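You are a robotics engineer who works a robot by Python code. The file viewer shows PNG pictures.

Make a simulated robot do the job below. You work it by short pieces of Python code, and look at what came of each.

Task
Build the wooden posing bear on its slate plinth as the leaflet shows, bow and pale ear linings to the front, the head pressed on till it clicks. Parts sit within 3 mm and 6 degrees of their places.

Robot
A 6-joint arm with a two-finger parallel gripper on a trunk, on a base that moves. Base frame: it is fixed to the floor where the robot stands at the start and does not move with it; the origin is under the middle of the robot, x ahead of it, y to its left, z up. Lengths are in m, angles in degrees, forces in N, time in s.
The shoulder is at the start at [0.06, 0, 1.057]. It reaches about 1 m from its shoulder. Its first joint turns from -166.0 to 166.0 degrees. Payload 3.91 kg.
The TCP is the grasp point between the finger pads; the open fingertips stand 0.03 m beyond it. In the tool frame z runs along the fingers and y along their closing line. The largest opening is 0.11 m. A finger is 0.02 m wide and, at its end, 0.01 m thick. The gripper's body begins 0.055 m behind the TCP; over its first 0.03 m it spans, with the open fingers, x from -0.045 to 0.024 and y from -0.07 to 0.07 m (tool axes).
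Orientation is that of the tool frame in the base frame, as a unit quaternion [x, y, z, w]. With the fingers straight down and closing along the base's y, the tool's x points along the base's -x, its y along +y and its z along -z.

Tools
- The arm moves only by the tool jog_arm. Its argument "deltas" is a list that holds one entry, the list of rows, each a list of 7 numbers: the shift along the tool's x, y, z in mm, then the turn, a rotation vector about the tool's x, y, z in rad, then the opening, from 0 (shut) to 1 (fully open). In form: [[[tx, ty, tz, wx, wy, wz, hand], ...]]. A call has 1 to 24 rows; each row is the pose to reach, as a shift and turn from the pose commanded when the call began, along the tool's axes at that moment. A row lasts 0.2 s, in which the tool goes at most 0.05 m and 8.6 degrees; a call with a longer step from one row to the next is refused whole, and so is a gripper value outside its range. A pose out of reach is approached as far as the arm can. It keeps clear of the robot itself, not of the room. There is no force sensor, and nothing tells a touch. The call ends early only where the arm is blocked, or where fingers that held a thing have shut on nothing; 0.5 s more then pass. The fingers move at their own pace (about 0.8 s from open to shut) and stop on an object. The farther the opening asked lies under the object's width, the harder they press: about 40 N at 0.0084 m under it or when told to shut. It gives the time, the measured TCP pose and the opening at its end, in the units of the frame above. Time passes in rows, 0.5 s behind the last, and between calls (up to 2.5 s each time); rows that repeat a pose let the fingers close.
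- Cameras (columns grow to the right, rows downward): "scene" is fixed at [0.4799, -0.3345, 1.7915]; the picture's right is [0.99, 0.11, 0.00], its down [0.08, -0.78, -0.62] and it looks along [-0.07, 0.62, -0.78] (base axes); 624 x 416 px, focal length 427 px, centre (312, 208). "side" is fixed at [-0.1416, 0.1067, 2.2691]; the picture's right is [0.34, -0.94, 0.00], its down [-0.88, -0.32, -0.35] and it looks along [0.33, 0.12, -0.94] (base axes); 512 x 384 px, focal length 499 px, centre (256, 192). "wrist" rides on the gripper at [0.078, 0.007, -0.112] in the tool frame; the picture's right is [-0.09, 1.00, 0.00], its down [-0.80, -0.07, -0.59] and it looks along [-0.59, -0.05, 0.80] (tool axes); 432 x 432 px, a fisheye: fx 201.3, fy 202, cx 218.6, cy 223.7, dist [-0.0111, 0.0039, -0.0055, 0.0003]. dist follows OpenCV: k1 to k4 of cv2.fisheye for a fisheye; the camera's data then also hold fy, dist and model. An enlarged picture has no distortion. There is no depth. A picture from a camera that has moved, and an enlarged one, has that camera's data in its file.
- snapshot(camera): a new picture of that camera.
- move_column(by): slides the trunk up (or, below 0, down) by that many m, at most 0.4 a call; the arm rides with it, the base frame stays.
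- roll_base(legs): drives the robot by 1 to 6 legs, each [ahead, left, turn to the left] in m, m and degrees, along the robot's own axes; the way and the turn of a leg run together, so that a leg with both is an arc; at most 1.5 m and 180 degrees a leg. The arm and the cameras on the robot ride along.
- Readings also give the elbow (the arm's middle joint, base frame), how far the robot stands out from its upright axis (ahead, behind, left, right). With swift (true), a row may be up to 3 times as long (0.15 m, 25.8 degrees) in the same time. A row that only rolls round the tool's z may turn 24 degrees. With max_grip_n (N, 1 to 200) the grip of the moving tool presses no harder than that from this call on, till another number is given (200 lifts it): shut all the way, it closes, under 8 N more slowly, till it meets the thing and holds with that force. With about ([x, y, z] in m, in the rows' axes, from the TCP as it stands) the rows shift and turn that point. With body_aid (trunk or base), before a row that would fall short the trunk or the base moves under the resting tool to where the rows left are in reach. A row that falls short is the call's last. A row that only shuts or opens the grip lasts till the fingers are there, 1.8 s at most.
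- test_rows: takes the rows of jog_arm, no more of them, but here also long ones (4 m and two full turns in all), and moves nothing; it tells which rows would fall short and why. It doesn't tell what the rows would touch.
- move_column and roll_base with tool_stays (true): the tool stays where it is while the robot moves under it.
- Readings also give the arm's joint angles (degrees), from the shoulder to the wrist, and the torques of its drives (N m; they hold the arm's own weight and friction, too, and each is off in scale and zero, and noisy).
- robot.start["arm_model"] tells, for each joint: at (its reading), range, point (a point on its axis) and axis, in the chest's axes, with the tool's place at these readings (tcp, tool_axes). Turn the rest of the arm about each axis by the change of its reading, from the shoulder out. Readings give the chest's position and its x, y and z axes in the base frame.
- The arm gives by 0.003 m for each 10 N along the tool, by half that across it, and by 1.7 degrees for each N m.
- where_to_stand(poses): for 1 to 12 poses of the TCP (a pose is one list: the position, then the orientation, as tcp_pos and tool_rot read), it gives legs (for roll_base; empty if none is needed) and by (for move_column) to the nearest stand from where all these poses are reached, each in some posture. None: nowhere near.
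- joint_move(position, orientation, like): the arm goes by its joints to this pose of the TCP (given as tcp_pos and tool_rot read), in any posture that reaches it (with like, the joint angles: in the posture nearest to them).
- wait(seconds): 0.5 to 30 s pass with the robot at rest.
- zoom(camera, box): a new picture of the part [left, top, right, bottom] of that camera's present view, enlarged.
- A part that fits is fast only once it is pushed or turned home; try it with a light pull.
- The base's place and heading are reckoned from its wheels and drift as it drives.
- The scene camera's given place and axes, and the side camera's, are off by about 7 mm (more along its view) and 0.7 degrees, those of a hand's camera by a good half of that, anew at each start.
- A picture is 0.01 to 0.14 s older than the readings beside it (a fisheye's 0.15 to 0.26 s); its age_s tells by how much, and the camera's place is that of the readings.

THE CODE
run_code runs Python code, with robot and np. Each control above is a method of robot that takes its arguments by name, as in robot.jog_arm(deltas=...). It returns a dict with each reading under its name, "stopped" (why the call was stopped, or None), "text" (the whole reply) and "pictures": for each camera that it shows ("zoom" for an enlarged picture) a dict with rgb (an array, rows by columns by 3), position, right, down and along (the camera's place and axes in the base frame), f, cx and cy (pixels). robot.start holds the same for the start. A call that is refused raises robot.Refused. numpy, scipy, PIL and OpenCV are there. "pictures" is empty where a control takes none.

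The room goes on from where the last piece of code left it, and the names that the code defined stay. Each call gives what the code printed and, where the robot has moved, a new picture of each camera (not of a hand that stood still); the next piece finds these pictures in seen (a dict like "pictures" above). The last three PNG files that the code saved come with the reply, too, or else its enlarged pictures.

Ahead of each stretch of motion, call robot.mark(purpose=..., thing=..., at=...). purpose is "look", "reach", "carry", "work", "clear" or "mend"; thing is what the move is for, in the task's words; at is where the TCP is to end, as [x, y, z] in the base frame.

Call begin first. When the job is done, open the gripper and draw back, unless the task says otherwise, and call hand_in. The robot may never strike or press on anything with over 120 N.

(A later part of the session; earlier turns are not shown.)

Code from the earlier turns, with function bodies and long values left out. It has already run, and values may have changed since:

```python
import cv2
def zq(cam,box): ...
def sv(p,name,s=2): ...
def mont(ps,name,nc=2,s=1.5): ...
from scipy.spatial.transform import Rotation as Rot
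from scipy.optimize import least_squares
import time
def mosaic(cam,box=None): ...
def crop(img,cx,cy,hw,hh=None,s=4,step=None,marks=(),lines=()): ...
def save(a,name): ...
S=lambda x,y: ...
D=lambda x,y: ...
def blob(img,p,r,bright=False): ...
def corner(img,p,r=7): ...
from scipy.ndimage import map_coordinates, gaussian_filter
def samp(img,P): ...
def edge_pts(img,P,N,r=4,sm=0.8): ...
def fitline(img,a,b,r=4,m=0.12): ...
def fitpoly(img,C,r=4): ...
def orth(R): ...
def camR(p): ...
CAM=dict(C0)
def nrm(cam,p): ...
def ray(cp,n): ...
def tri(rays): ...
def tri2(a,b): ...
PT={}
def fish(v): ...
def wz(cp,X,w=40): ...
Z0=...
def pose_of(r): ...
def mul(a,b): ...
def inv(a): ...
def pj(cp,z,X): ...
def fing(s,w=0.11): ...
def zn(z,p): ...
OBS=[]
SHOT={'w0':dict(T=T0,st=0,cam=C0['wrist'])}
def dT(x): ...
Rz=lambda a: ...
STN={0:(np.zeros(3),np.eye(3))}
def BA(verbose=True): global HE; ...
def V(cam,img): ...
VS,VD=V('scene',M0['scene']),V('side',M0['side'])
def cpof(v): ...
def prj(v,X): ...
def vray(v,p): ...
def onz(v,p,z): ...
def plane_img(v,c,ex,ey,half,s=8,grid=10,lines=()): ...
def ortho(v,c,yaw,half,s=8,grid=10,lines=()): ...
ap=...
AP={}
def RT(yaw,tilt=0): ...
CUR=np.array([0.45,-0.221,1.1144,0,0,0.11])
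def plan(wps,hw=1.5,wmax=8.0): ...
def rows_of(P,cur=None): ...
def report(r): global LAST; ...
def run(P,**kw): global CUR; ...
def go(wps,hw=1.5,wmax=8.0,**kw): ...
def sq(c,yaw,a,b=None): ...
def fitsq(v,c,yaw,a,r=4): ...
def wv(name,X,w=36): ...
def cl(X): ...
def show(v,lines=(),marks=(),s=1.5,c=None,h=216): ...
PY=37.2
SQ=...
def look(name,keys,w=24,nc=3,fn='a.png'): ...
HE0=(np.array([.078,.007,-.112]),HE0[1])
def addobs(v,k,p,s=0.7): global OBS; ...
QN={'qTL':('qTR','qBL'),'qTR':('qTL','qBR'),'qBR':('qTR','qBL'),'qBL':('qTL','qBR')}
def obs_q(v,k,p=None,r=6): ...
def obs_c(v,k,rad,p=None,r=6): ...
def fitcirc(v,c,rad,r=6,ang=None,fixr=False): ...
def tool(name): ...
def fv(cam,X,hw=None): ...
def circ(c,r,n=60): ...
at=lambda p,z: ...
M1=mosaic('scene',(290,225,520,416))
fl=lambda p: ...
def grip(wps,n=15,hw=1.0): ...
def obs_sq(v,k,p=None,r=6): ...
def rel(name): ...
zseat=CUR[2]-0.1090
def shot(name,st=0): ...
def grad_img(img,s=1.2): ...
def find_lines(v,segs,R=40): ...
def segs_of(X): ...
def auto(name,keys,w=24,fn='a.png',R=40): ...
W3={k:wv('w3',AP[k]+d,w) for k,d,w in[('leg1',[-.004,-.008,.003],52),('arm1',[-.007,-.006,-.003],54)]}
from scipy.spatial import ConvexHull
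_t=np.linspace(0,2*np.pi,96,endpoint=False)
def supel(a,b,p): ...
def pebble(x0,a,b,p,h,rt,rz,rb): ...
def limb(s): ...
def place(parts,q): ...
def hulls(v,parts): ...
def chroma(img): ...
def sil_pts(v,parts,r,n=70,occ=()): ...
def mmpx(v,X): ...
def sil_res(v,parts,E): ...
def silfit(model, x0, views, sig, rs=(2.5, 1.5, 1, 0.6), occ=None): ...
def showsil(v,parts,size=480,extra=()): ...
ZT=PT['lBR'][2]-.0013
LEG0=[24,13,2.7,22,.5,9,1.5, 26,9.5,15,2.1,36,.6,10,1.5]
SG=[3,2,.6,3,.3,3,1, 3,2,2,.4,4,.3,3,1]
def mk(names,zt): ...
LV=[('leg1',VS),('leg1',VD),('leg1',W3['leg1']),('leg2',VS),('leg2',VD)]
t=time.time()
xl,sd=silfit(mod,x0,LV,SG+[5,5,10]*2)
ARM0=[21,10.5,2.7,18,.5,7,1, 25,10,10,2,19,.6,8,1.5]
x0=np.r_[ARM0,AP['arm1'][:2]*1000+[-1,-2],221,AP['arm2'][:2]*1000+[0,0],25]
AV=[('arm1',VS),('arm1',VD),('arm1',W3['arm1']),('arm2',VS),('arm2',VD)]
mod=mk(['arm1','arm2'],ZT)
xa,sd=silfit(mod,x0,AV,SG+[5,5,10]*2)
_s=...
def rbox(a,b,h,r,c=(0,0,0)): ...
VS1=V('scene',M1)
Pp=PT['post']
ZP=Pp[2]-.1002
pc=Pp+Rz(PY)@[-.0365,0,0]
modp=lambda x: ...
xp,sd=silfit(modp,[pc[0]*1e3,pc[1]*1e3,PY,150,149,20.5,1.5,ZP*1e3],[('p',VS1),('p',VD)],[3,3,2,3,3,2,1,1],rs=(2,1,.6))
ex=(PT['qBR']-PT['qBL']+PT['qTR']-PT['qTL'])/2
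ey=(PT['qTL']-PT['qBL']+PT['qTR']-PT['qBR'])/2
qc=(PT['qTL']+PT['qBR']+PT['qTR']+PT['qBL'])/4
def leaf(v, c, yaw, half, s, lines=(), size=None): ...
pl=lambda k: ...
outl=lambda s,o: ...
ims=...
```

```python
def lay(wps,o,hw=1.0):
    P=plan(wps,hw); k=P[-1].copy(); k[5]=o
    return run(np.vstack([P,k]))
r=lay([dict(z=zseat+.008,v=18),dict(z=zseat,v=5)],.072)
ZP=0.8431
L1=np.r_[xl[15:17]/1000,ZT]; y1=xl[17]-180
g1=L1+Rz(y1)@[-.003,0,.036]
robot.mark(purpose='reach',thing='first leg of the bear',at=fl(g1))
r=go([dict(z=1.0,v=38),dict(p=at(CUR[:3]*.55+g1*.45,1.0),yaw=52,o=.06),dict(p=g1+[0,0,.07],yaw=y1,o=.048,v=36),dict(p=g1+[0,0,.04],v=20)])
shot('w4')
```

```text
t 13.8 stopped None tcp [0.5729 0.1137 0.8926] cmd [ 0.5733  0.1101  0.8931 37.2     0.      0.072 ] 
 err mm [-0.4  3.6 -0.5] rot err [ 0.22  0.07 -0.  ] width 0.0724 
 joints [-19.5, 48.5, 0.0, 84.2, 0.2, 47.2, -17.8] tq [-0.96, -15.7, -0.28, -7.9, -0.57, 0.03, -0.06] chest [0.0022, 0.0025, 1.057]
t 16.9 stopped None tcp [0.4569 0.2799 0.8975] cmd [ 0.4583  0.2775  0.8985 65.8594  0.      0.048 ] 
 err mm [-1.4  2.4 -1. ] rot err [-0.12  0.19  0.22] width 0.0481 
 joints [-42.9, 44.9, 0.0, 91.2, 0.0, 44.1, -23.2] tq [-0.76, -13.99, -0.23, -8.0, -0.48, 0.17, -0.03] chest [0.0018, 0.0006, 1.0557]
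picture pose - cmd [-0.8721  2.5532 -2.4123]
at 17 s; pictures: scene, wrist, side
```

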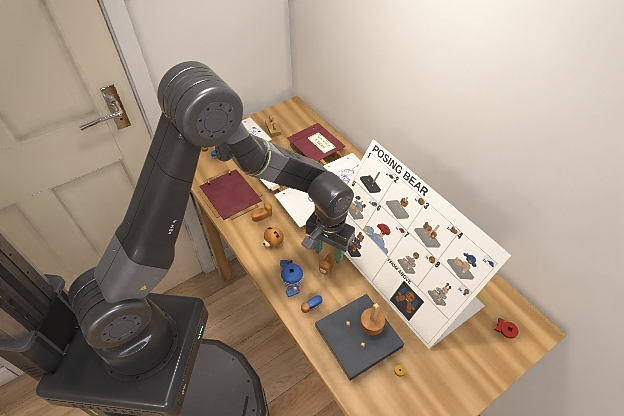

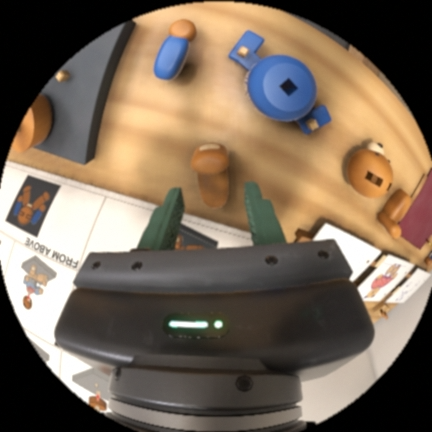

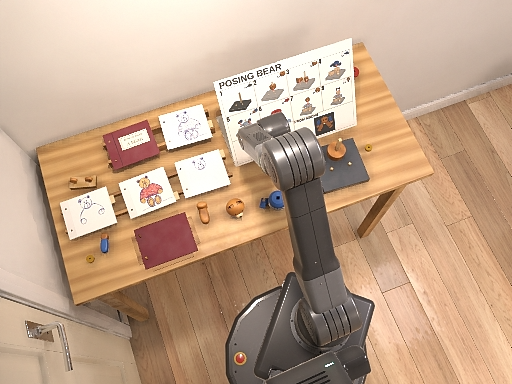

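```python
def chk(keys=('post','pegL','pegR'),cam='scene'):
    for k in keys:
        v=fv(cam,PT[k]); m,y,a=fitsq(v,PT[k],*SQ[k],r=2); print('chk',k,((m-PT[k])*1000).round(2),round(y,1))
chk()
Z4=auto('w4',['chestH','cpR','cpL','qBL','qTL']); BA(); rel('w4')
Pp=PT['post']; ZT=PT['lBR'][2]-.0013; ZP=Pp[2]-.1005
W4={k:wv('w4',c,w) for k,c,w in[('leg1',L1+[-.003,-.008,.016],74),('arm1',AP['arm1']+[-.007,-.006,-.003],72),('head',AP['head'],64)]}
LV.append(('leg1',W4['leg1'])); AV.append(('arm1',W4['arm1']))
mod=mk(['leg1','leg2'],ZT); xl,sd=silfit(mod,xl,LV,SG+[5,5,10]*2,rs=(1,.6,.4)); print(xl.round(2)); ims=[showsil(W4['leg1'],mod(xl)['leg1'])]
mod=mk(['arm1','arm2'],ZT); xa,sd=silfit(mod,xa,AV,SG+[5,5,10]*2,rs=(1,.6,.4)); print(xa.round(2)); ims+=[showsil(W4['arm1'],mod(xa)['arm1'])]
bt=at(Pp,ZP+.03)
for c in('scene','side'): ims.append(show(fv(c,bt),[circ(bt,.0275),circ(at(Pp,ZP),.026)],c=bt,h=120,s=2))
mont(ims,'b.png',nc=4,s=1); print(ZT,ZP)
```

```text
chk post [0.04 0.43 0.  ] 35.5
chk pegL [0.01 0.19 0.  ] 4.6
chk pegR [0.02 0.13 0.  ] 68.5
chestH shift [ 0.4849 -0.2283  0.    ] yaw 19.0 size 10.72
cpR shift [ 0.5142 -0.4616  0.    ] yaw 30.9 size 4.45
cpL shift [ 0.4563 -0.0826  0.    ] yaw 6.8 size 4.45
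qBL [-0.5533  0.031 ]
qTL [-0.6972  0.0786]
cost 36.26121507598832 dof 122
scene [ 9.02 -1.14  6.42  1.13 -0.49  0.1 ] [1.68 1.61 1.86 0.08 0.09 0.09]
side [-0.61  0.52 10.99  0.22 -0.28 -0.36] [2.83 3.09 3.26 0.12 0.11 0.08]
HE [ 3.9   0.62  2.88 -0.04 -0.09 -0.18] [0.26 0.42 0.46 0.11 0.08 0.06]
tip [-0.0002 -0.0001]
w0 [ 0.61  0.12  0.01 -0.01  0.03 -0.  ]
w1 [ 0.29  0.06  0.7   0.02  0.05 -0.  ]
w2 [-0.34 -0.66 -0.9   0.02 -0.07  0.02]
w3 [-0.28 -0.01 -0.22 -0.01  0.02 -0.01]
w4 [ 0.04  0.39  0.29  0.01 -0.01 -0.01]
stations []
post [0.5733 0.1105 0.9438] [0.0005 0.0005 0.0008]
w4 tool [0.4577 0.2781 0.8977] minus cmd [-0.5456  0.63   -0.7696] rot [-0.2764  0.3086  0.1461]
rms 0.56
[ 25.67  13.75   2.57  24.73   0.64   8.62   0.    26.5    9.26  15.18   2.01  41.45   0.73   8.3    3.68 460.01 280.3  245.98 248.6  420.14  34.63]
rms 0.71
[ 21.37  10.69   2.85  18.53   0.65   6.    -0.22  25.78  10.73  10.69   2.    19.29   0.87   5.96   1.37 432.89 161.21 219.45  61.5  660.38  25.63]
0.8227854980588216 0.8433055111750314
at 17 s; pictures: a.png, b.png
```

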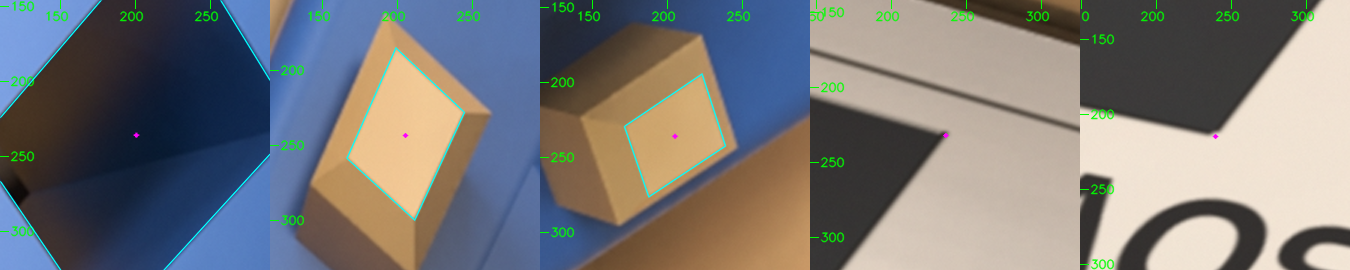

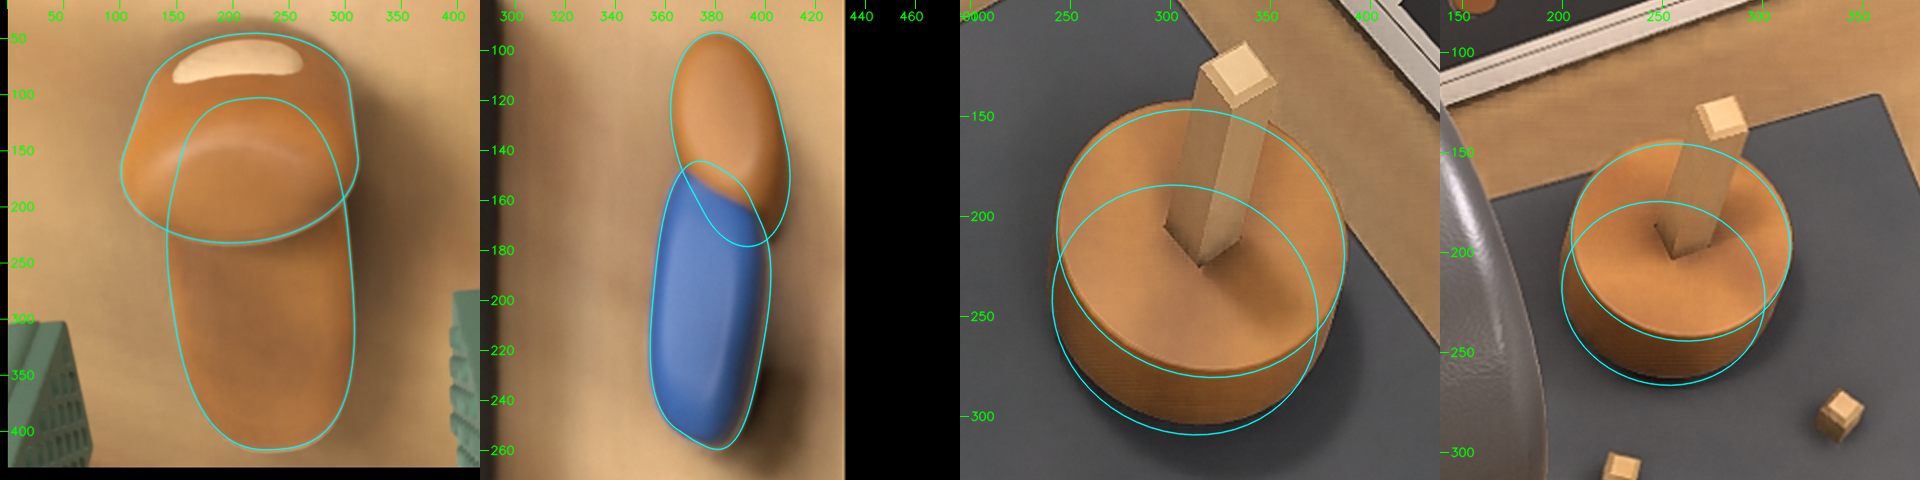

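```python
vs,vd=fv('scene',bt),fv('side',bt)
for z in(.030,.032,.034,.036):
    print(z,[(((c-Pp)[:2]*1000).round(2),round(r*1000,2)) for c,r in[fitcirc(v,at(Pp,ZP+z),.0275,4) for v in(vs,vd)]])
def hp(a): g=np.log(a.astype(float)+5).mean(2); return gaussian_filter(g,1.5)-gaussian_filter(g,12)
ims=[]
for c in([.50,.215],[.39,.34],[.33,.16],[.28,.25]):
    v=wv('w4',np.r_[c,ZT],60)
    for u in(VS,VD):
        zs=np.arange(.812,.832,.0005); cc=[np.corrcoef(hp(ortho(v,np.r_[c,z],41,18,4,0)).ravel(),hp(ortho(u,np.r_[c,z],41,18,4,0)).ravel())[0,1] for z in zs]
        par=[(lambda d:(d[:2]/d[2])@[.755,.656])(np.r_[c,ZT]-cpof(q)[0]) for q in(v,u)]
        print(c,u['key'],zs[np.argmax(cc)].round(4),np.max(cc).round(2),round(par[0]-par[1],2))
    ims+=[ortho(q,np.r_[c,ZT],41,18,8,0) for q in(v,VS,VD)]
mont(ims,'a.png',nc=6,s=1)
v=wv('w4',at(Pp,ZP)+[-.02,.025,0],30)
mont([show(v,[circ(at(Pp,ZP+.0335),.0275),circ(at(Pp,ZP),.025)],s=2),show(v,s=2)],'b.png',s=1)
```

```text
0.03 [(array([0.28, 1.69]), np.float64(27.68)), (array([1.43, 0.06]), np.float64(27.6))]
0.032 [(array([0.1 , 0.73]), np.float64(27.63)), (array([0.4 , 0.05]), np.float64(27.56))]
0.034 [(array([-0.09, -0.24]), np.float64(27.56)), (array([-0.63,  0.05]), np.float64(27.52))]
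0.036 [(array([-0.28, -1.2 ]), np.float64(27.5)), (array([-1.66,  0.05]), np.float64(27.48))]
[0.5, 0.215] scene 0.8235 0.35 0.04
[0.5, 0.215] side 0.821 0.84 0.05
[0.39, 0.34] scene 0.812 0.73 0.05
[0.39, 0.34] side 0.8195 0.74 0.05
[0.33, 0.16] scene 0.8155 0.03 0.76
[0.33, 0.16] side 0.8195 0.16 0.82
[0.28, 0.25] scene 0.8195 0.57 0.66
[0.28, 0.25] side 0.819 0.78 0.72
at 17 s; pictures: a.png, b.png
```

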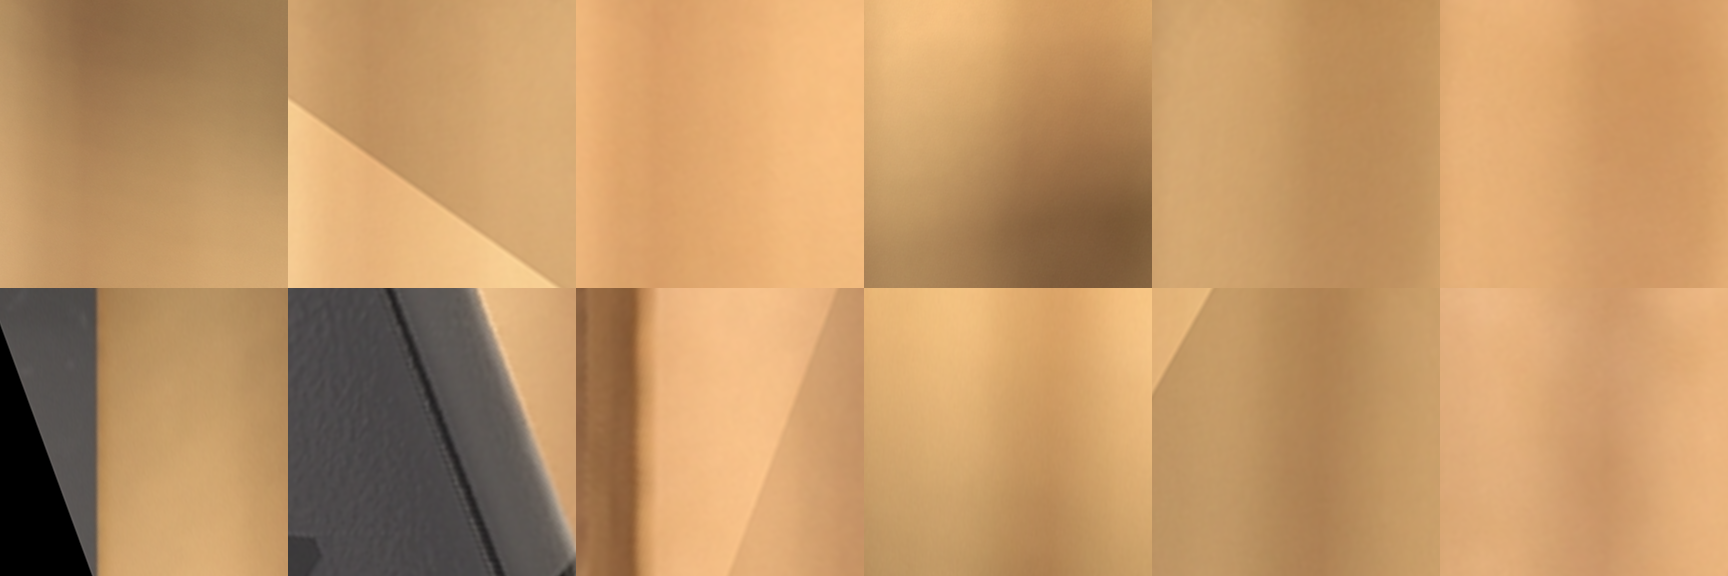

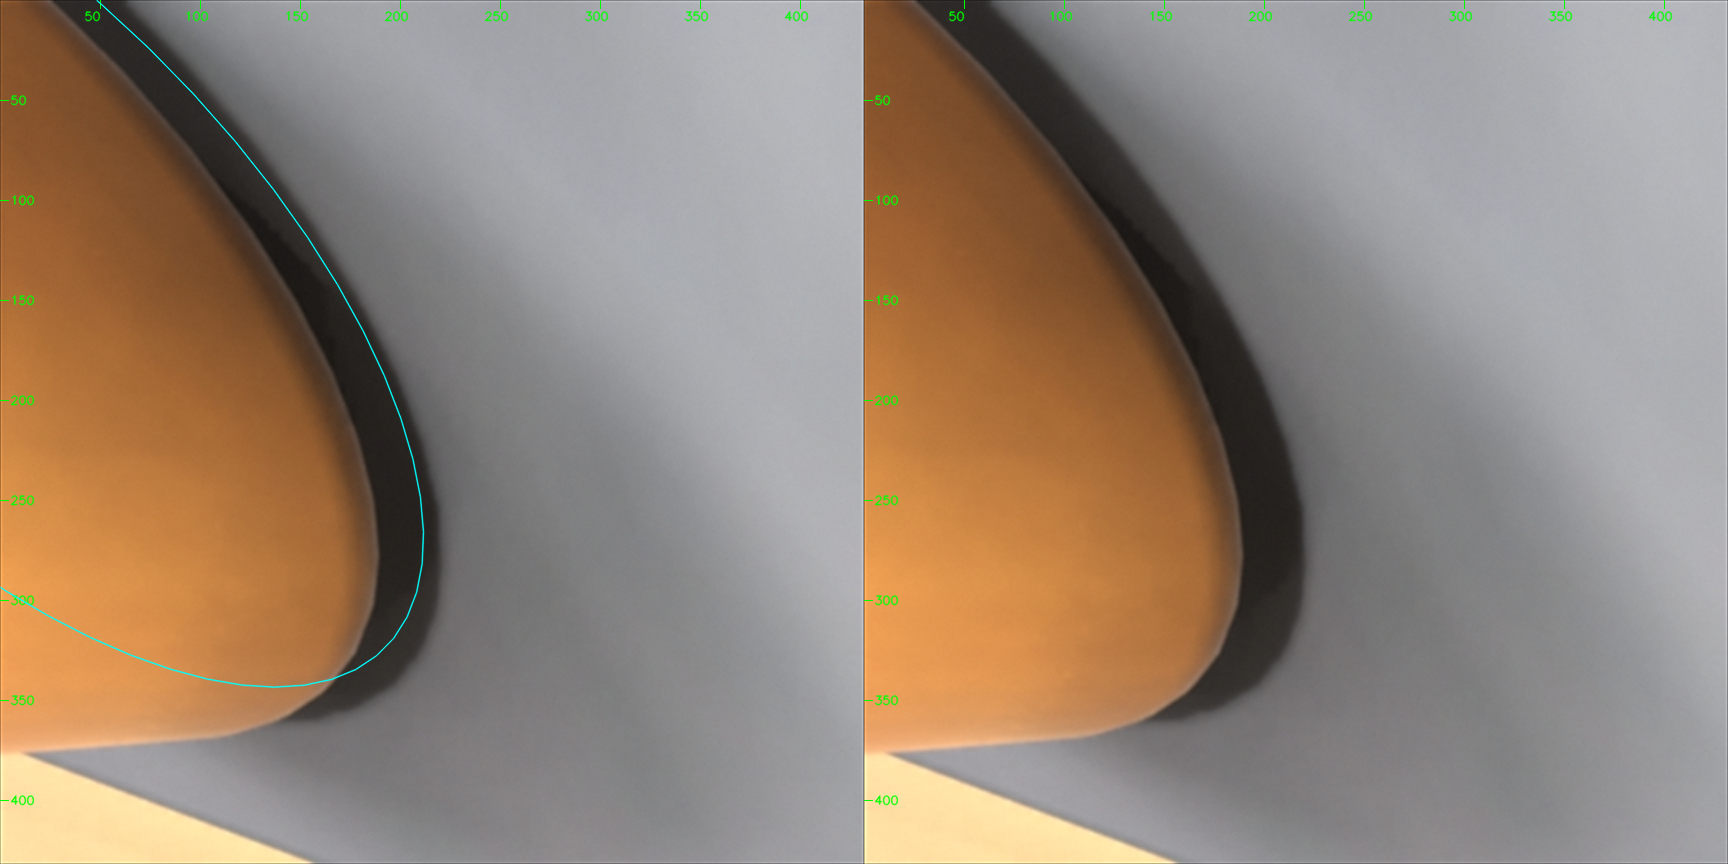

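```python
ZT=PT['bellyH'][2]-.0332; print(ZT,PT['chestH'][2]-ZT)
def pebble(x0,a,b,p,h,rt,rz,bt,bz):
    o=[]; E=supel(a,b,p)
    for u in np.linspace(0,np.pi/2,7): o.append(np.c_[E*(1-bt*(1-np.sin(u)))+[x0,0],np.full(96,bz*(1-np.cos(u)))])
    for u in np.linspace(0,np.pi/2,9): o.append(np.c_[E*(1-rt*(1-np.cos(u)))+[x0,0],np.full(96,h-rz+rz*np.sin(u))])
    return np.vstack(o)/1000
def limb(s): return [pebble(0,*s[:8]),pebble(*s[8:17])]
def mk(names,zt): return lambda x:{n:place(limb(x[:17]),[x[17+3*i],x[18+3*i],zt*1000,x[19+3*i]]) for i,n in enumerate(names)}
SG=[3,2,.6,3,.2,3,.15,3, 3,2,2,.4,4,.2,3,.15,3]
xl=np.r_[25.9,13.75,2.57,27.5,.55,8.5,.2,4, 26.2,9.26,15.18,2,44,.7,8.3,.5,7,xl[15:]]
xa=np.r_[21.3,10.7,2.85,21.5,.6,6,.2,3, 25.8,10.7,10.7,2,22.3,.85,6,.3,5,xa[15:]]
AV[-1]=('arm1',wv('w4',AP['arm1']+[-.005,-.003,-.003],62))
mod=mk(['leg1','leg2'],ZT); xl,sd=silfit(mod,xl,LV,SG+[5,5,10]*2,rs=(1.5,1,.6,.4)); print(xl.round(2)); ims=[showsil(v,mod(xl)[n]) for n,v in LV]
mod=mk(['arm1','arm2'],ZT); xa,sd=silfit(mod,xa,AV,SG+[5,5,10]*2,rs=(1.5,1,.6,.4)); print(xa.round(2)); ims+=[showsil(v,mod(xa)[n]) for n,v in AV]
mont(ims,'a.png',nc=4,s=1)
```

```text
0.8196416654435089 0.03928090935658879
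rms 0.56
[ 25.5   13.71   2.58  28.55   0.83   8.95   0.31   3.54  26.59   9.3   15.22   2.01  45.77   0.95   9.67   0.92   7.65 460.04 280.39 246.03 248.48
 420.12  34.53]
rms 0.58
[ 21.41  10.54   2.78  21.43   0.65   5.02   0.24   1.36  25.78  10.73  10.78   2.    22.51   0.96   6.03   0.6    5.4  432.9  161.14 219.35  61.46
 660.51  25.47]
at 17 s; pictures: a.png
```

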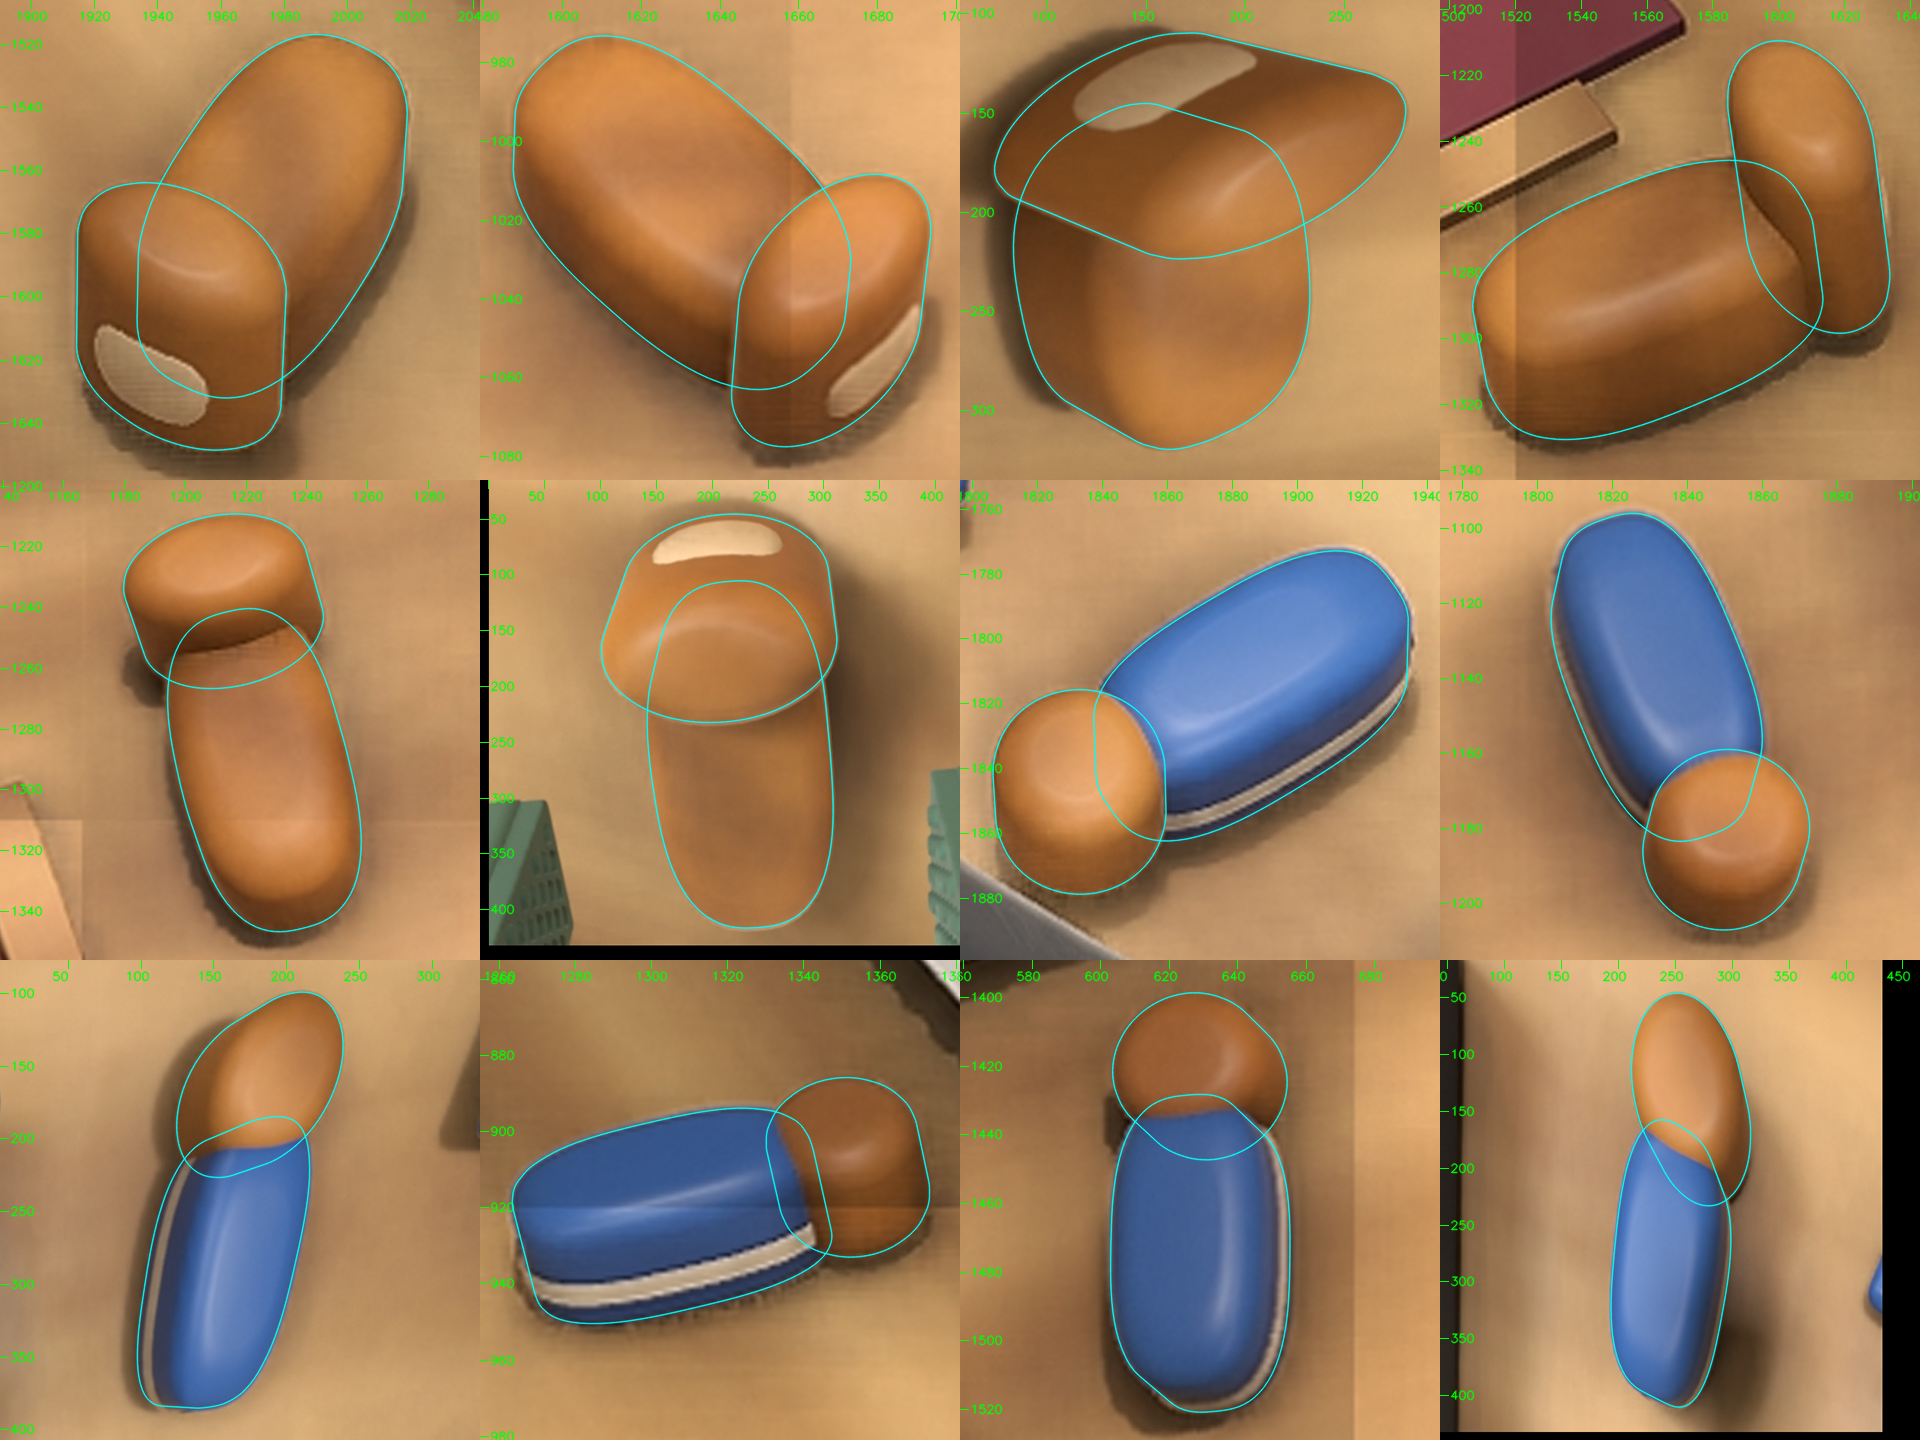

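```python
LEG=[X-[.0003,0,0] for X in limb(xl[:17])]   # origin at the socket
L1=np.r_[xl[17:19]/1000,ZT]+Rz(xl[19])@[.0003,0,0]; y1=xl[19]-180
off=tool('w4')[0]-CUR[:3]
GO=np.array([-.003,0,.038])
g1=L1+Rz(y1)@GO
robot.mark(purpose='reach',thing='first leg of the bear',at=fl(g1))
r=grip([dict(p=g1-off,yaw=y1,o=.044,v=18)])
assert 0.024<r['width']<0.03
yp=PY-32; tg=at(PT['pegL'],ZP)+Rz(yp)@GO; hv=tg+[0,0,.0175]+Rz(yp)@[-.001,0,0]-[0,.0005,0]
robot.mark(purpose='carry',thing='first leg of the bear',at=fl(tg))
r=go([dict(d=[0,0,.025],v=25),dict(p=at(g1*.7+tg*.3,hv[2]+.025),yaw=y1-20),dict(p=hv+[0,0,.018]+Rz(yp)@[-.006,0,0],yaw=yp),dict(p=hv,v=10)])
shot('w5')
```

```text
t 20.0 stopped None tcp [0.4595 0.2807 0.8591] cmd [ 0.4592  0.2767  0.8584 66.0334  0.      0.    ] 
 err mm [0.3 4.  0.7] rot err [-0.03  0.25  0.04] width 0.0275 
 joints [-42.7, 49.4, 0.0, 91.5, 0.2, 39.2, -23.6] tq [-0.69, -15.39, -0.46, -6.69, -0.45, 0.11, -0.01] chest [0.0019, 0.0008, 1.0556]
t 23.8 stopped None tcp [0.5131 0.1071 0.8981] cmd [0.5138 0.1049 0.8988 5.2    0.     0.    ] 
 err mm [-0.7  2.2 -0.7] rot err [ 0.    0.   -0.16] width 0.0275 
 joints [-21.3, 43.1, 0.0, 95.0, 0.1, 41.8, 16.2] tq [-1.54, -13.53, -0.64, -7.74, -0.58, 0.18, 0.02] chest [0.0009, 0.0013, 1.0579]
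picture pose - cmd [-0.3485  1.5943 -0.9194]
at 24 s; pictures: scene, wrist, side
```

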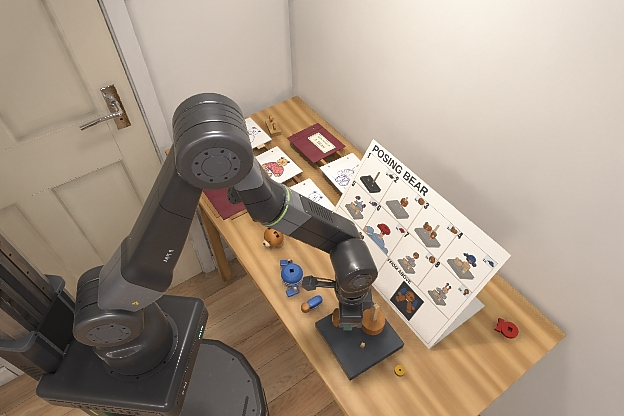

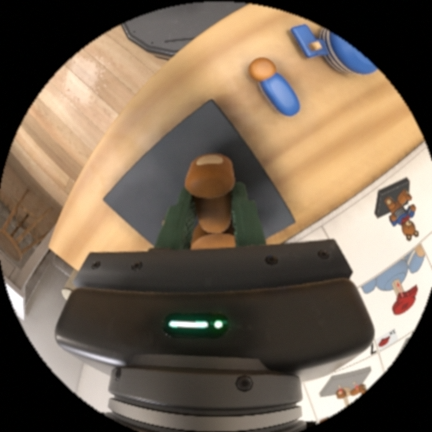

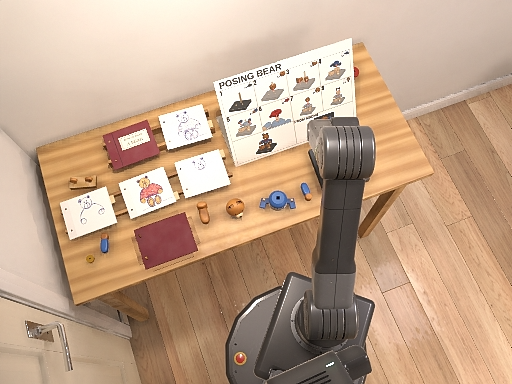

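```python
def leafframe():
    X=np.array([PT[k] for k in['qTL','qTR','qBR','qBL','lTL','lTR','lBL','lBR']]); ex=PT['lBR']-PT['lBL']+PT['lTR']-PT['lTL']; ex/=np.linalg.norm(ex)
    ey=PT['lTL']-PT['lBL']+PT['lTR']-PT['lBR']; ey-=ex*(ey@ex); ey/=np.linalg.norm(ey); return X[:4].mean(0),ex,ey
def match(va,vb,c,ex,ey,half=14,s=6,R=4):
    g=lambda a:(lambda l:gaussian_filter(l,1.5))(np.log(a.astype(np.float32).mean(2)+20))
    A=plane_img(va,c,ex,ey,half+R,s,0); Bm=plane_img(vb,c,ex,ey,half,s,0)
    m=cv2.matchTemplate(g(A),g(Bm),cv2.TM_CCOEFF_NORMED); j,i=np.unravel_index(m[1:-1,1:-1].argmax(),m[1:-1,1:-1].shape); j+=1;i+=1
    dx=i+.5*(m[j,i-1]-m[j,i+1])/(m[j,i-1]-2*m[j,i]+m[j,i+1]); dy=j+.5*(m[j-1,i]-m[j+1,i])/(m[j-1,i]-2*m[j,i]+m[j+1,i])
    d=((dx/s-R)*ex-(dy/s-R)*ey)/1000
    return prj(vb,c-d)[0],m.max(),d*1000,Bm
qc,ex,ey=leafframe(); nl=np.cross(ex,ey)
LM={'Lbear':S(728,590),'Lhead':S(750,557),'Lfrom':S(872,648),'L6':S(840,530),'L5':S(745,450),'L7':S(935,648),'L8':S(1045,760),'L4':S(1148,640),'L3':S(1005,535),'L2':S(912,430),'L1':S(800,355)}
for k,p in LM.items():
    o,d=vray(VS,p); PT[k]=o+d*((qc-o)@nl)/(d@nl); addobs(VS,k,p,.1); q,m,dd,_=match(VS,VD,PT[k],ex,ey); addobs(VD,k,q,.1); print(k,round(m,2),dd.round(2))
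def autoL(name,keys,w=40):
    qc,ex,ey=leafframe(); ims=[]
    for k in keys:
        v=wv(name,PT[k],w); o,d=vray(VS,LM[k]); c=o+d*((PT[k]-o)@d)
        q,m,dd,im=match(VS,v,c,ex,ey); print(k,round(m,2),dd.round(2)); ims.append(im)
        if m>.85: addobs(v,k,q)
    return ims
autoL('w5',['Lbear','Lhead','L6','L5']); auto('w5',['cpR'],fn=None); t=time.time(); BA(); print(time.time()-t); T=rel('w5')
ZP=PT['post'][2]-.1005
modp=lambda x:{'p':place([rbox(x[3],x[3],x[4]-ZT*1e3,x[5],(0,0,(x[4]-ZT*1e3)/2))],[x[0],x[1],ZT*1e3,x[2]])}
xp=np.array([544.4,88.9,37.2,148.5,ZP*1e3,2.4]); xp,sd=silfit(modp,xp,[('p',VS1),('p',VD)],[3,3,2,3,0,2],rs=(1,.6)); print(xp,sd)
PC=sq(np.r_[xp[:2]/1000,ZP],xp[2],.14)
ims=[]
for c in PC[:3]:
    v=wv('w5',c,30); ims.append(crop(v['rgb'],216,216,216,s=1.25,lines=[cl(h) for h in hulls(v,modp(xp)['p'])]))
def fingers(T,w): return [rbox(19.4,12,90,.5,(0,s*(w*500+6),-15))@T[1].T+T[0] for s in(1,-1)]
lp=T[0]-Rz(CUR[3])@GO; q0=np.r_[lp*1000,CUR[3]+180,0,0]
v=wv('w5',lp+Rz(CUR[3])@[-.01,0,.022],88); v['occ']=fingers(T,.0275); vs=fv('scene',lp,(66,44))
ims+=[showsil(v,place(LEG,q0),540),showsil(vs,place(LEG,q0),540)]
mont(ims,'a.png',nc=3,s=1)
```

```text
Lbear 0.97 [ 0.07 -0.05  0.03]
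Lhead 0.99 [0.02 0.01 0.04]
Lfrom 0.97 [0.02 0.03 0.07]
L6 0.99 [-0.03  0.09  0.06]
L5 0.96 [-0.03  0.06  0.03]
L7 0.95 [-0.02  0.1   0.08]
L8 0.96 [-0.03  0.12  0.1 ]
L4 0.98 [-0.13  0.24  0.1 ]
L3 0.98 [-0.11  0.21  0.1 ]
L2 0.99 [-0.11  0.22  0.1 ]
L1 0.99 [-0.1   0.21  0.11]
Lbear 0.96 [-0.08 -0.24 -0.38]
Lhead 0.98 [-0.16 -0.26 -0.5 ]
L6 0.98 [-0.59 -0.2  -1.  ]
L5 1.0 [-0.58  3.63  3.36]
cpR shift [-0.5769 -0.125   0.    ] yaw 30.9 size 4.49
cost 120.15937882975311 dof 143
scene [10.14 -1.82  6.78  1.09 -0.54  0.16] [1.64 1.46 1.83 0.07 0.09 0.08]
side [-1.13 -1.16 10.83  0.16 -0.26 -0.36] [2.76 2.9  3.07 0.11 0.1  0.08]
HE [ 3.71  0.67  2.88 -0.01 -0.03 -0.17] [0.25 0.41 0.46 0.1  0.08 0.06]
tip [-0.0002 -0.    ]
w0 [ 0.55 -0.05  0.11  0.    0.04  0.02]
w1 [0.43 0.18 0.81 0.02 0.06 0.02]
w2 [-0.27 -0.72 -1.    0.03 -0.05  0.04]
w3 [-0.15 -0.01 -0.36  0.01  0.03  0.  ]
w4 [ 0.21  0.46  0.03  0.01 -0.01  0.02]
w5 [-0.35  0.41  0.33 -0.06 -0.07 -0.1 ]
stations []
post [0.5732 0.1104 0.9439] [0.0005 0.0004 0.0008]
  big ('scene', 'L5') [4.3846 5.2678]
  big ('side', 'L5') [-2.9782  0.8209]
0.5714972019195557
w5 tool [0.514  0.1057 0.8983] minus cmd [ 0.2405  0.7589 -0.5131] rot [ 0.1717  0.0196 -0.1894]
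rms 0.98
[544.4     88.9     37.2    148.5    843.3982   2.4   ] [0.0566 0.0709 0.0852 0.6014 0.     0.9915]
at 24 s; pictures: a.png
```

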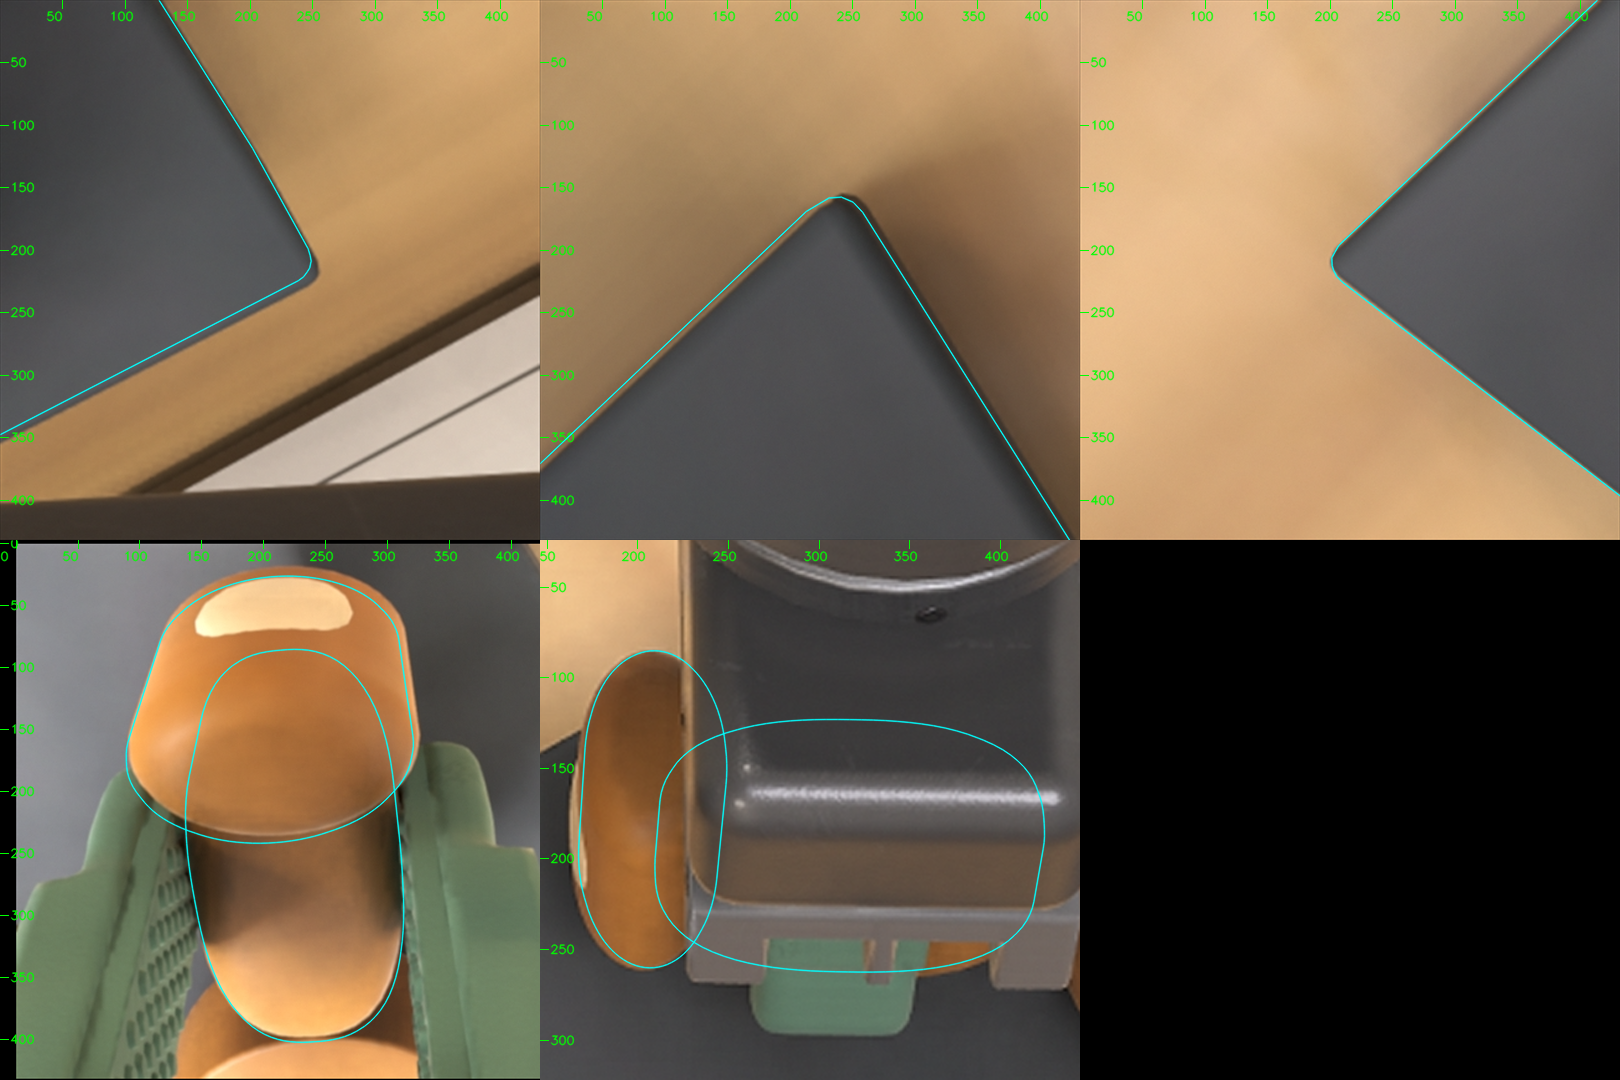

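```python
OBS=[o for o in OBS if o[:2]!=('w5','L5')]
def sil_pts(v,parts,r,n=70,occ=()):
    Hs=hulls(v,parts); Os=hulls(v,occ); out=[]; Hh,Ww=v['rgb'].shape[:2]
    lo=np.clip(np.vstack(Hs).min(0).astype(int)-25,0,[Ww-5,Hh-5]); hi=np.maximum(np.vstack(Hs).max(0).astype(int)+25,lo+5)
    im=chroma(v['rgb'][lo[1]:hi[1],lo[0]:hi[0]])*v.get('wt',np.ones(3,np.float32))
    for i,X in enumerate(parts):
        Pj=prj(v,X); id_=ConvexHull(Pj).vertices; id_=np.r_[id_,id_[0]]; C=Pj[id_]; s=np.r_[0,np.cumsum(np.linalg.norm(np.diff(C,axis=0),axis=1))]; u=np.linspace(0,s[-1],int(max(n,min(s[-1]/15,2000))),endpoint=False)
        f=lambda u:np.stack([np.interp(u%s[-1],s,C[:,j]) for j in(0,1)],1)
        P=f(u);T=f(u+2)-f(u-2);N=np.stack([T[:,1],-T[:,0]],1);N/=np.linalg.norm(N,axis=1)[:,None]
        ok=np.array([r<p[0]<Ww-r and r<p[1]<Hh-r and all(cv2.pointPolygonTest(O.astype(np.float32),(float(p[0]),float(p[1])),True)<-3 for j,O in enumerate(Hs+Os) if j!=i) for p in P])
        if ok.any():
            Q,g,d=edge_pts(im,P[ok]-lo,N[ok],r,1.0); j=np.searchsorted(s,u[ok],'right')-1; w=((u[ok]-s[j])/(s[j+1]-s[j]))[:,None]
            out.append((i,Q+lo,N[ok],id_[j],id_[j+1],w))
    return out
def sil_res(v,parts,E):
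    k=1/np.hypot(0.6,0.08/mmpx(v,parts[0].mean(0)))
    return np.concatenate([((Q-prj(v,parts[i][a])*(1-w)-prj(v,parts[i][b])*w)*N).sum(1)*k for i,Q,N,a,b,w in E])
def autoL(name,keys,w=40):
    qc,ex,ey=leafframe(); ims=[]
    for k in keys:
        v=wv(name,PT[k],w); o,d=vray(VS,LM[k]); c=o+d*((PT[k]-o)@d)
        q,m,dd,im=match(VS,v,c,ex,ey); print(k,round(m,2),dd.round(2)); ims.append(im)
        if .85<m<.9999 and (im.sum(2)==0).mean()<.01: addobs(v,k,q)
        else: print('  dropped')
    return ims
BA(); T=rel('w5'); ZP=PT['post'][2]-.1005
PV=[('p',VS1),('p',VD)]
xp,sd=silfit(modp,xp,PV,[3,3,2,3,0,2],rs=(1,.6)); print(xp,sd)
pv5=[('p',wv('w5',c,30)) for c in PC[:3]]
x,sd=silfit(modp,xp,pv5,[3,3,2,0,1,0],rs=(1,.6,.3)); print('plinth in wrist',x-xp,sd)
x,sd=silfit(modp,xp,pv5,[3,3,2,2,0,1],rs=(1,.6,.3)); print('plinth in wrist',x-xp,sd)
def body(T): return [rbox(70,142,45,1,(-10.5,0,-77))@T[1].T+T[0],rbox(80,80,190,20,(0,0,-160))@T[1].T+T[0],rbox(40,36,40,5,(84,8,-122))@T[1].T+T[0]]
v['occ']=fingers(T,.0275); vs['occ']=v['occ']+body(T); v['wt']=np.float32([1,1,3])
q,sd=silfit(lambda x:{'l':place(LEG,x)},q0,[('l',v)],[2,2,1,2,1,1],rs=(1.5,1,.5,.3)); print(q,sd)
q2,sd=silfit(lambda x:{'l':place(LEG,x)},q,[('l',v),('l',vs)],[2,2,1,2,1,1],rs=(1,.5,.3)); print(q2,sd)
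print('socket-peg',q[:3]-at(PT['pegL'],ZP)*1000,q2[:3]-at(PT['pegL'],ZP)*1000,'in tool',(q[:3]-T[0]*1000)@T[1])
mont([showsil(v,place(LEG,q),700),showsil(vs,place(LEG,q),700)],'a.png',s=1)
```

```text
cost 37.851948733753034 dof 141
scene [ 8.91 -0.91  6.54  1.14 -0.48  0.1 ] [1.65 1.47 1.83 0.07 0.09 0.08]
side [-0.16  0.35 11.16  0.22 -0.29 -0.36] [2.77 2.91 3.06 0.11 0.1  0.08]
HE [ 3.9   0.61  2.87 -0.04 -0.09 -0.19] [0.25 0.41 0.46 0.1  0.08 0.06]
tip [-0.0002 -0.0001]
w0 [ 0.6   0.13 -0.06 -0.02  0.03 -0.  ]
w1 [ 0.42  0.11  0.53  0.01  0.05 -0.  ]
w2 [-0.23 -0.72 -1.04  0.02 -0.07  0.02]
w3 [-0.17 -0.08 -0.37 -0.02  0.02 -0.01]
w4 [ 0.2   0.34  0.11  0.01 -0.01 -0.01]
w5 [-0.26  0.45  0.71  0.02 -0.01 -0.01]
stations []
post [0.5732 0.1103 0.944 ] [0.0005 0.0004 0.0008]
w5 tool [0.514  0.1057 0.8979] minus cmd [ 0.1516  0.7946 -0.8976] rot [ 0.0889  0.0769 -0.2858]
rms 0.76
[544.4847  88.9699  36.9921 147.8197 843.3982   0.3454] [0.0368 0.0402 0.033  0.6869 0.     0.2649]
rms 0.65
plinth in wrist [-0.5135  0.2735 -0.025   0.     -0.6454  0.    ] [0.0163 0.0184 0.0113 0.     0.0363 0.    ]
rms 0.69
plinth in wrist [ 0.5455  0.198  -0.0138  1.6824  0.      3.8376] [0.0435 0.0184 0.0118 0.0713 0.     0.1046]
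rms 0.54
[515.2789 106.0635 861.0712 183.3898  -0.4353  -0.026 ] [0.1231 0.0533 0.1454 0.0879 0.1415 0.3253]
rms 0.75
[515.4055 106.0729 860.897  183.406   -0.4547   0.172 ] [0.0855 0.055  0.107  0.0911 0.1463 0.2425]
socket-peg [-2.442   0.4171 17.5344] [-2.3153  0.4265 17.3602] in tool [-1.3985  0.1823 36.8354]
at 24 s; pictures: a.png
```

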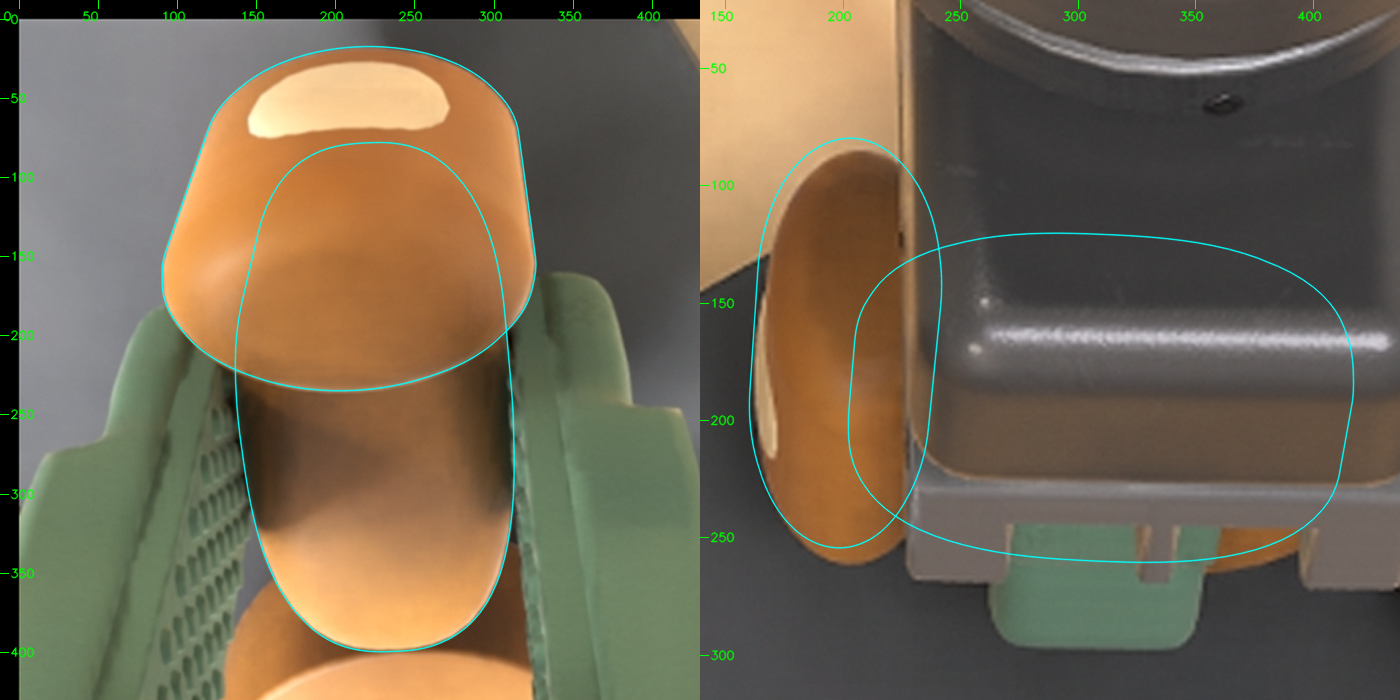

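```python
q1=q.copy(); q1[:3]+=[.7,0,-1.5]
q1,sd=silfit(lambda x:{'l':place(LEG,x)},q1,[('l',v)],[2,2,0,2,1,1],rs=(.6,.3)); print('wrist',q1,sd)
q2,sd=silfit(lambda x:{'l':place(LEG,x)},q1,[('l',vs)],[2,2,0,1,0,0],rs=(2,1,.5)); print('scene',q2,sd)
q3,sd=silfit(lambda x:{'l':place(LEG,x)},q1,[('l',v),('l',vs),('l',vs),('l',vs)],[2,2,1,1,1,1],rs=(1.5,1,1)); print('both',q3,sd)
for x in(q1,q2,q3): print(x[:3]-at(PT['pegL'],ZP)*1000)
tl=lambda T,X:np.array(X)@T[1].T+T[0]
E=[tl(T,[[.0095,-.02375,0],[.0095,-.02375,.03],[-.0095,-.02375,.03],[-.0095,-.02375,0]]),tl(T,[[.024,.07,-.055],[.024,-.07,-.055],[-.045,-.07,-.055]])]
mont([showsil(v,place(LEG,q3),700),showsil(vs,place(LEG,q3),700,E)],'a.png',s=1)
chk(['pegR'])
```

```text
rms 0.86
wrist [516.4314 106.2227 859.5712 183.4925  -0.4234   2.4341] [0.0734 0.0685 0.     0.1169 0.178  0.2765]
rms 1.1
scene [517.677  104.782  859.5712 182.2614  -0.4234   2.4341] [0.0664 0.3805 0.     0.8716 0.     0.    ]
rms 1.06
both [516.2949 105.6935 859.839  183.8649   0.7632   2.2156] [0.0738 0.0687 0.1034 0.1235 0.1728 0.1881]
[-1.2895  0.5763 16.0344]
[-0.0439 -0.8644 16.0344]
[-1.426   0.0472 16.3022]
chk pegR [-0.07  0.2   0.  ] 70.2
at 24 s; pictures: a.png
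```

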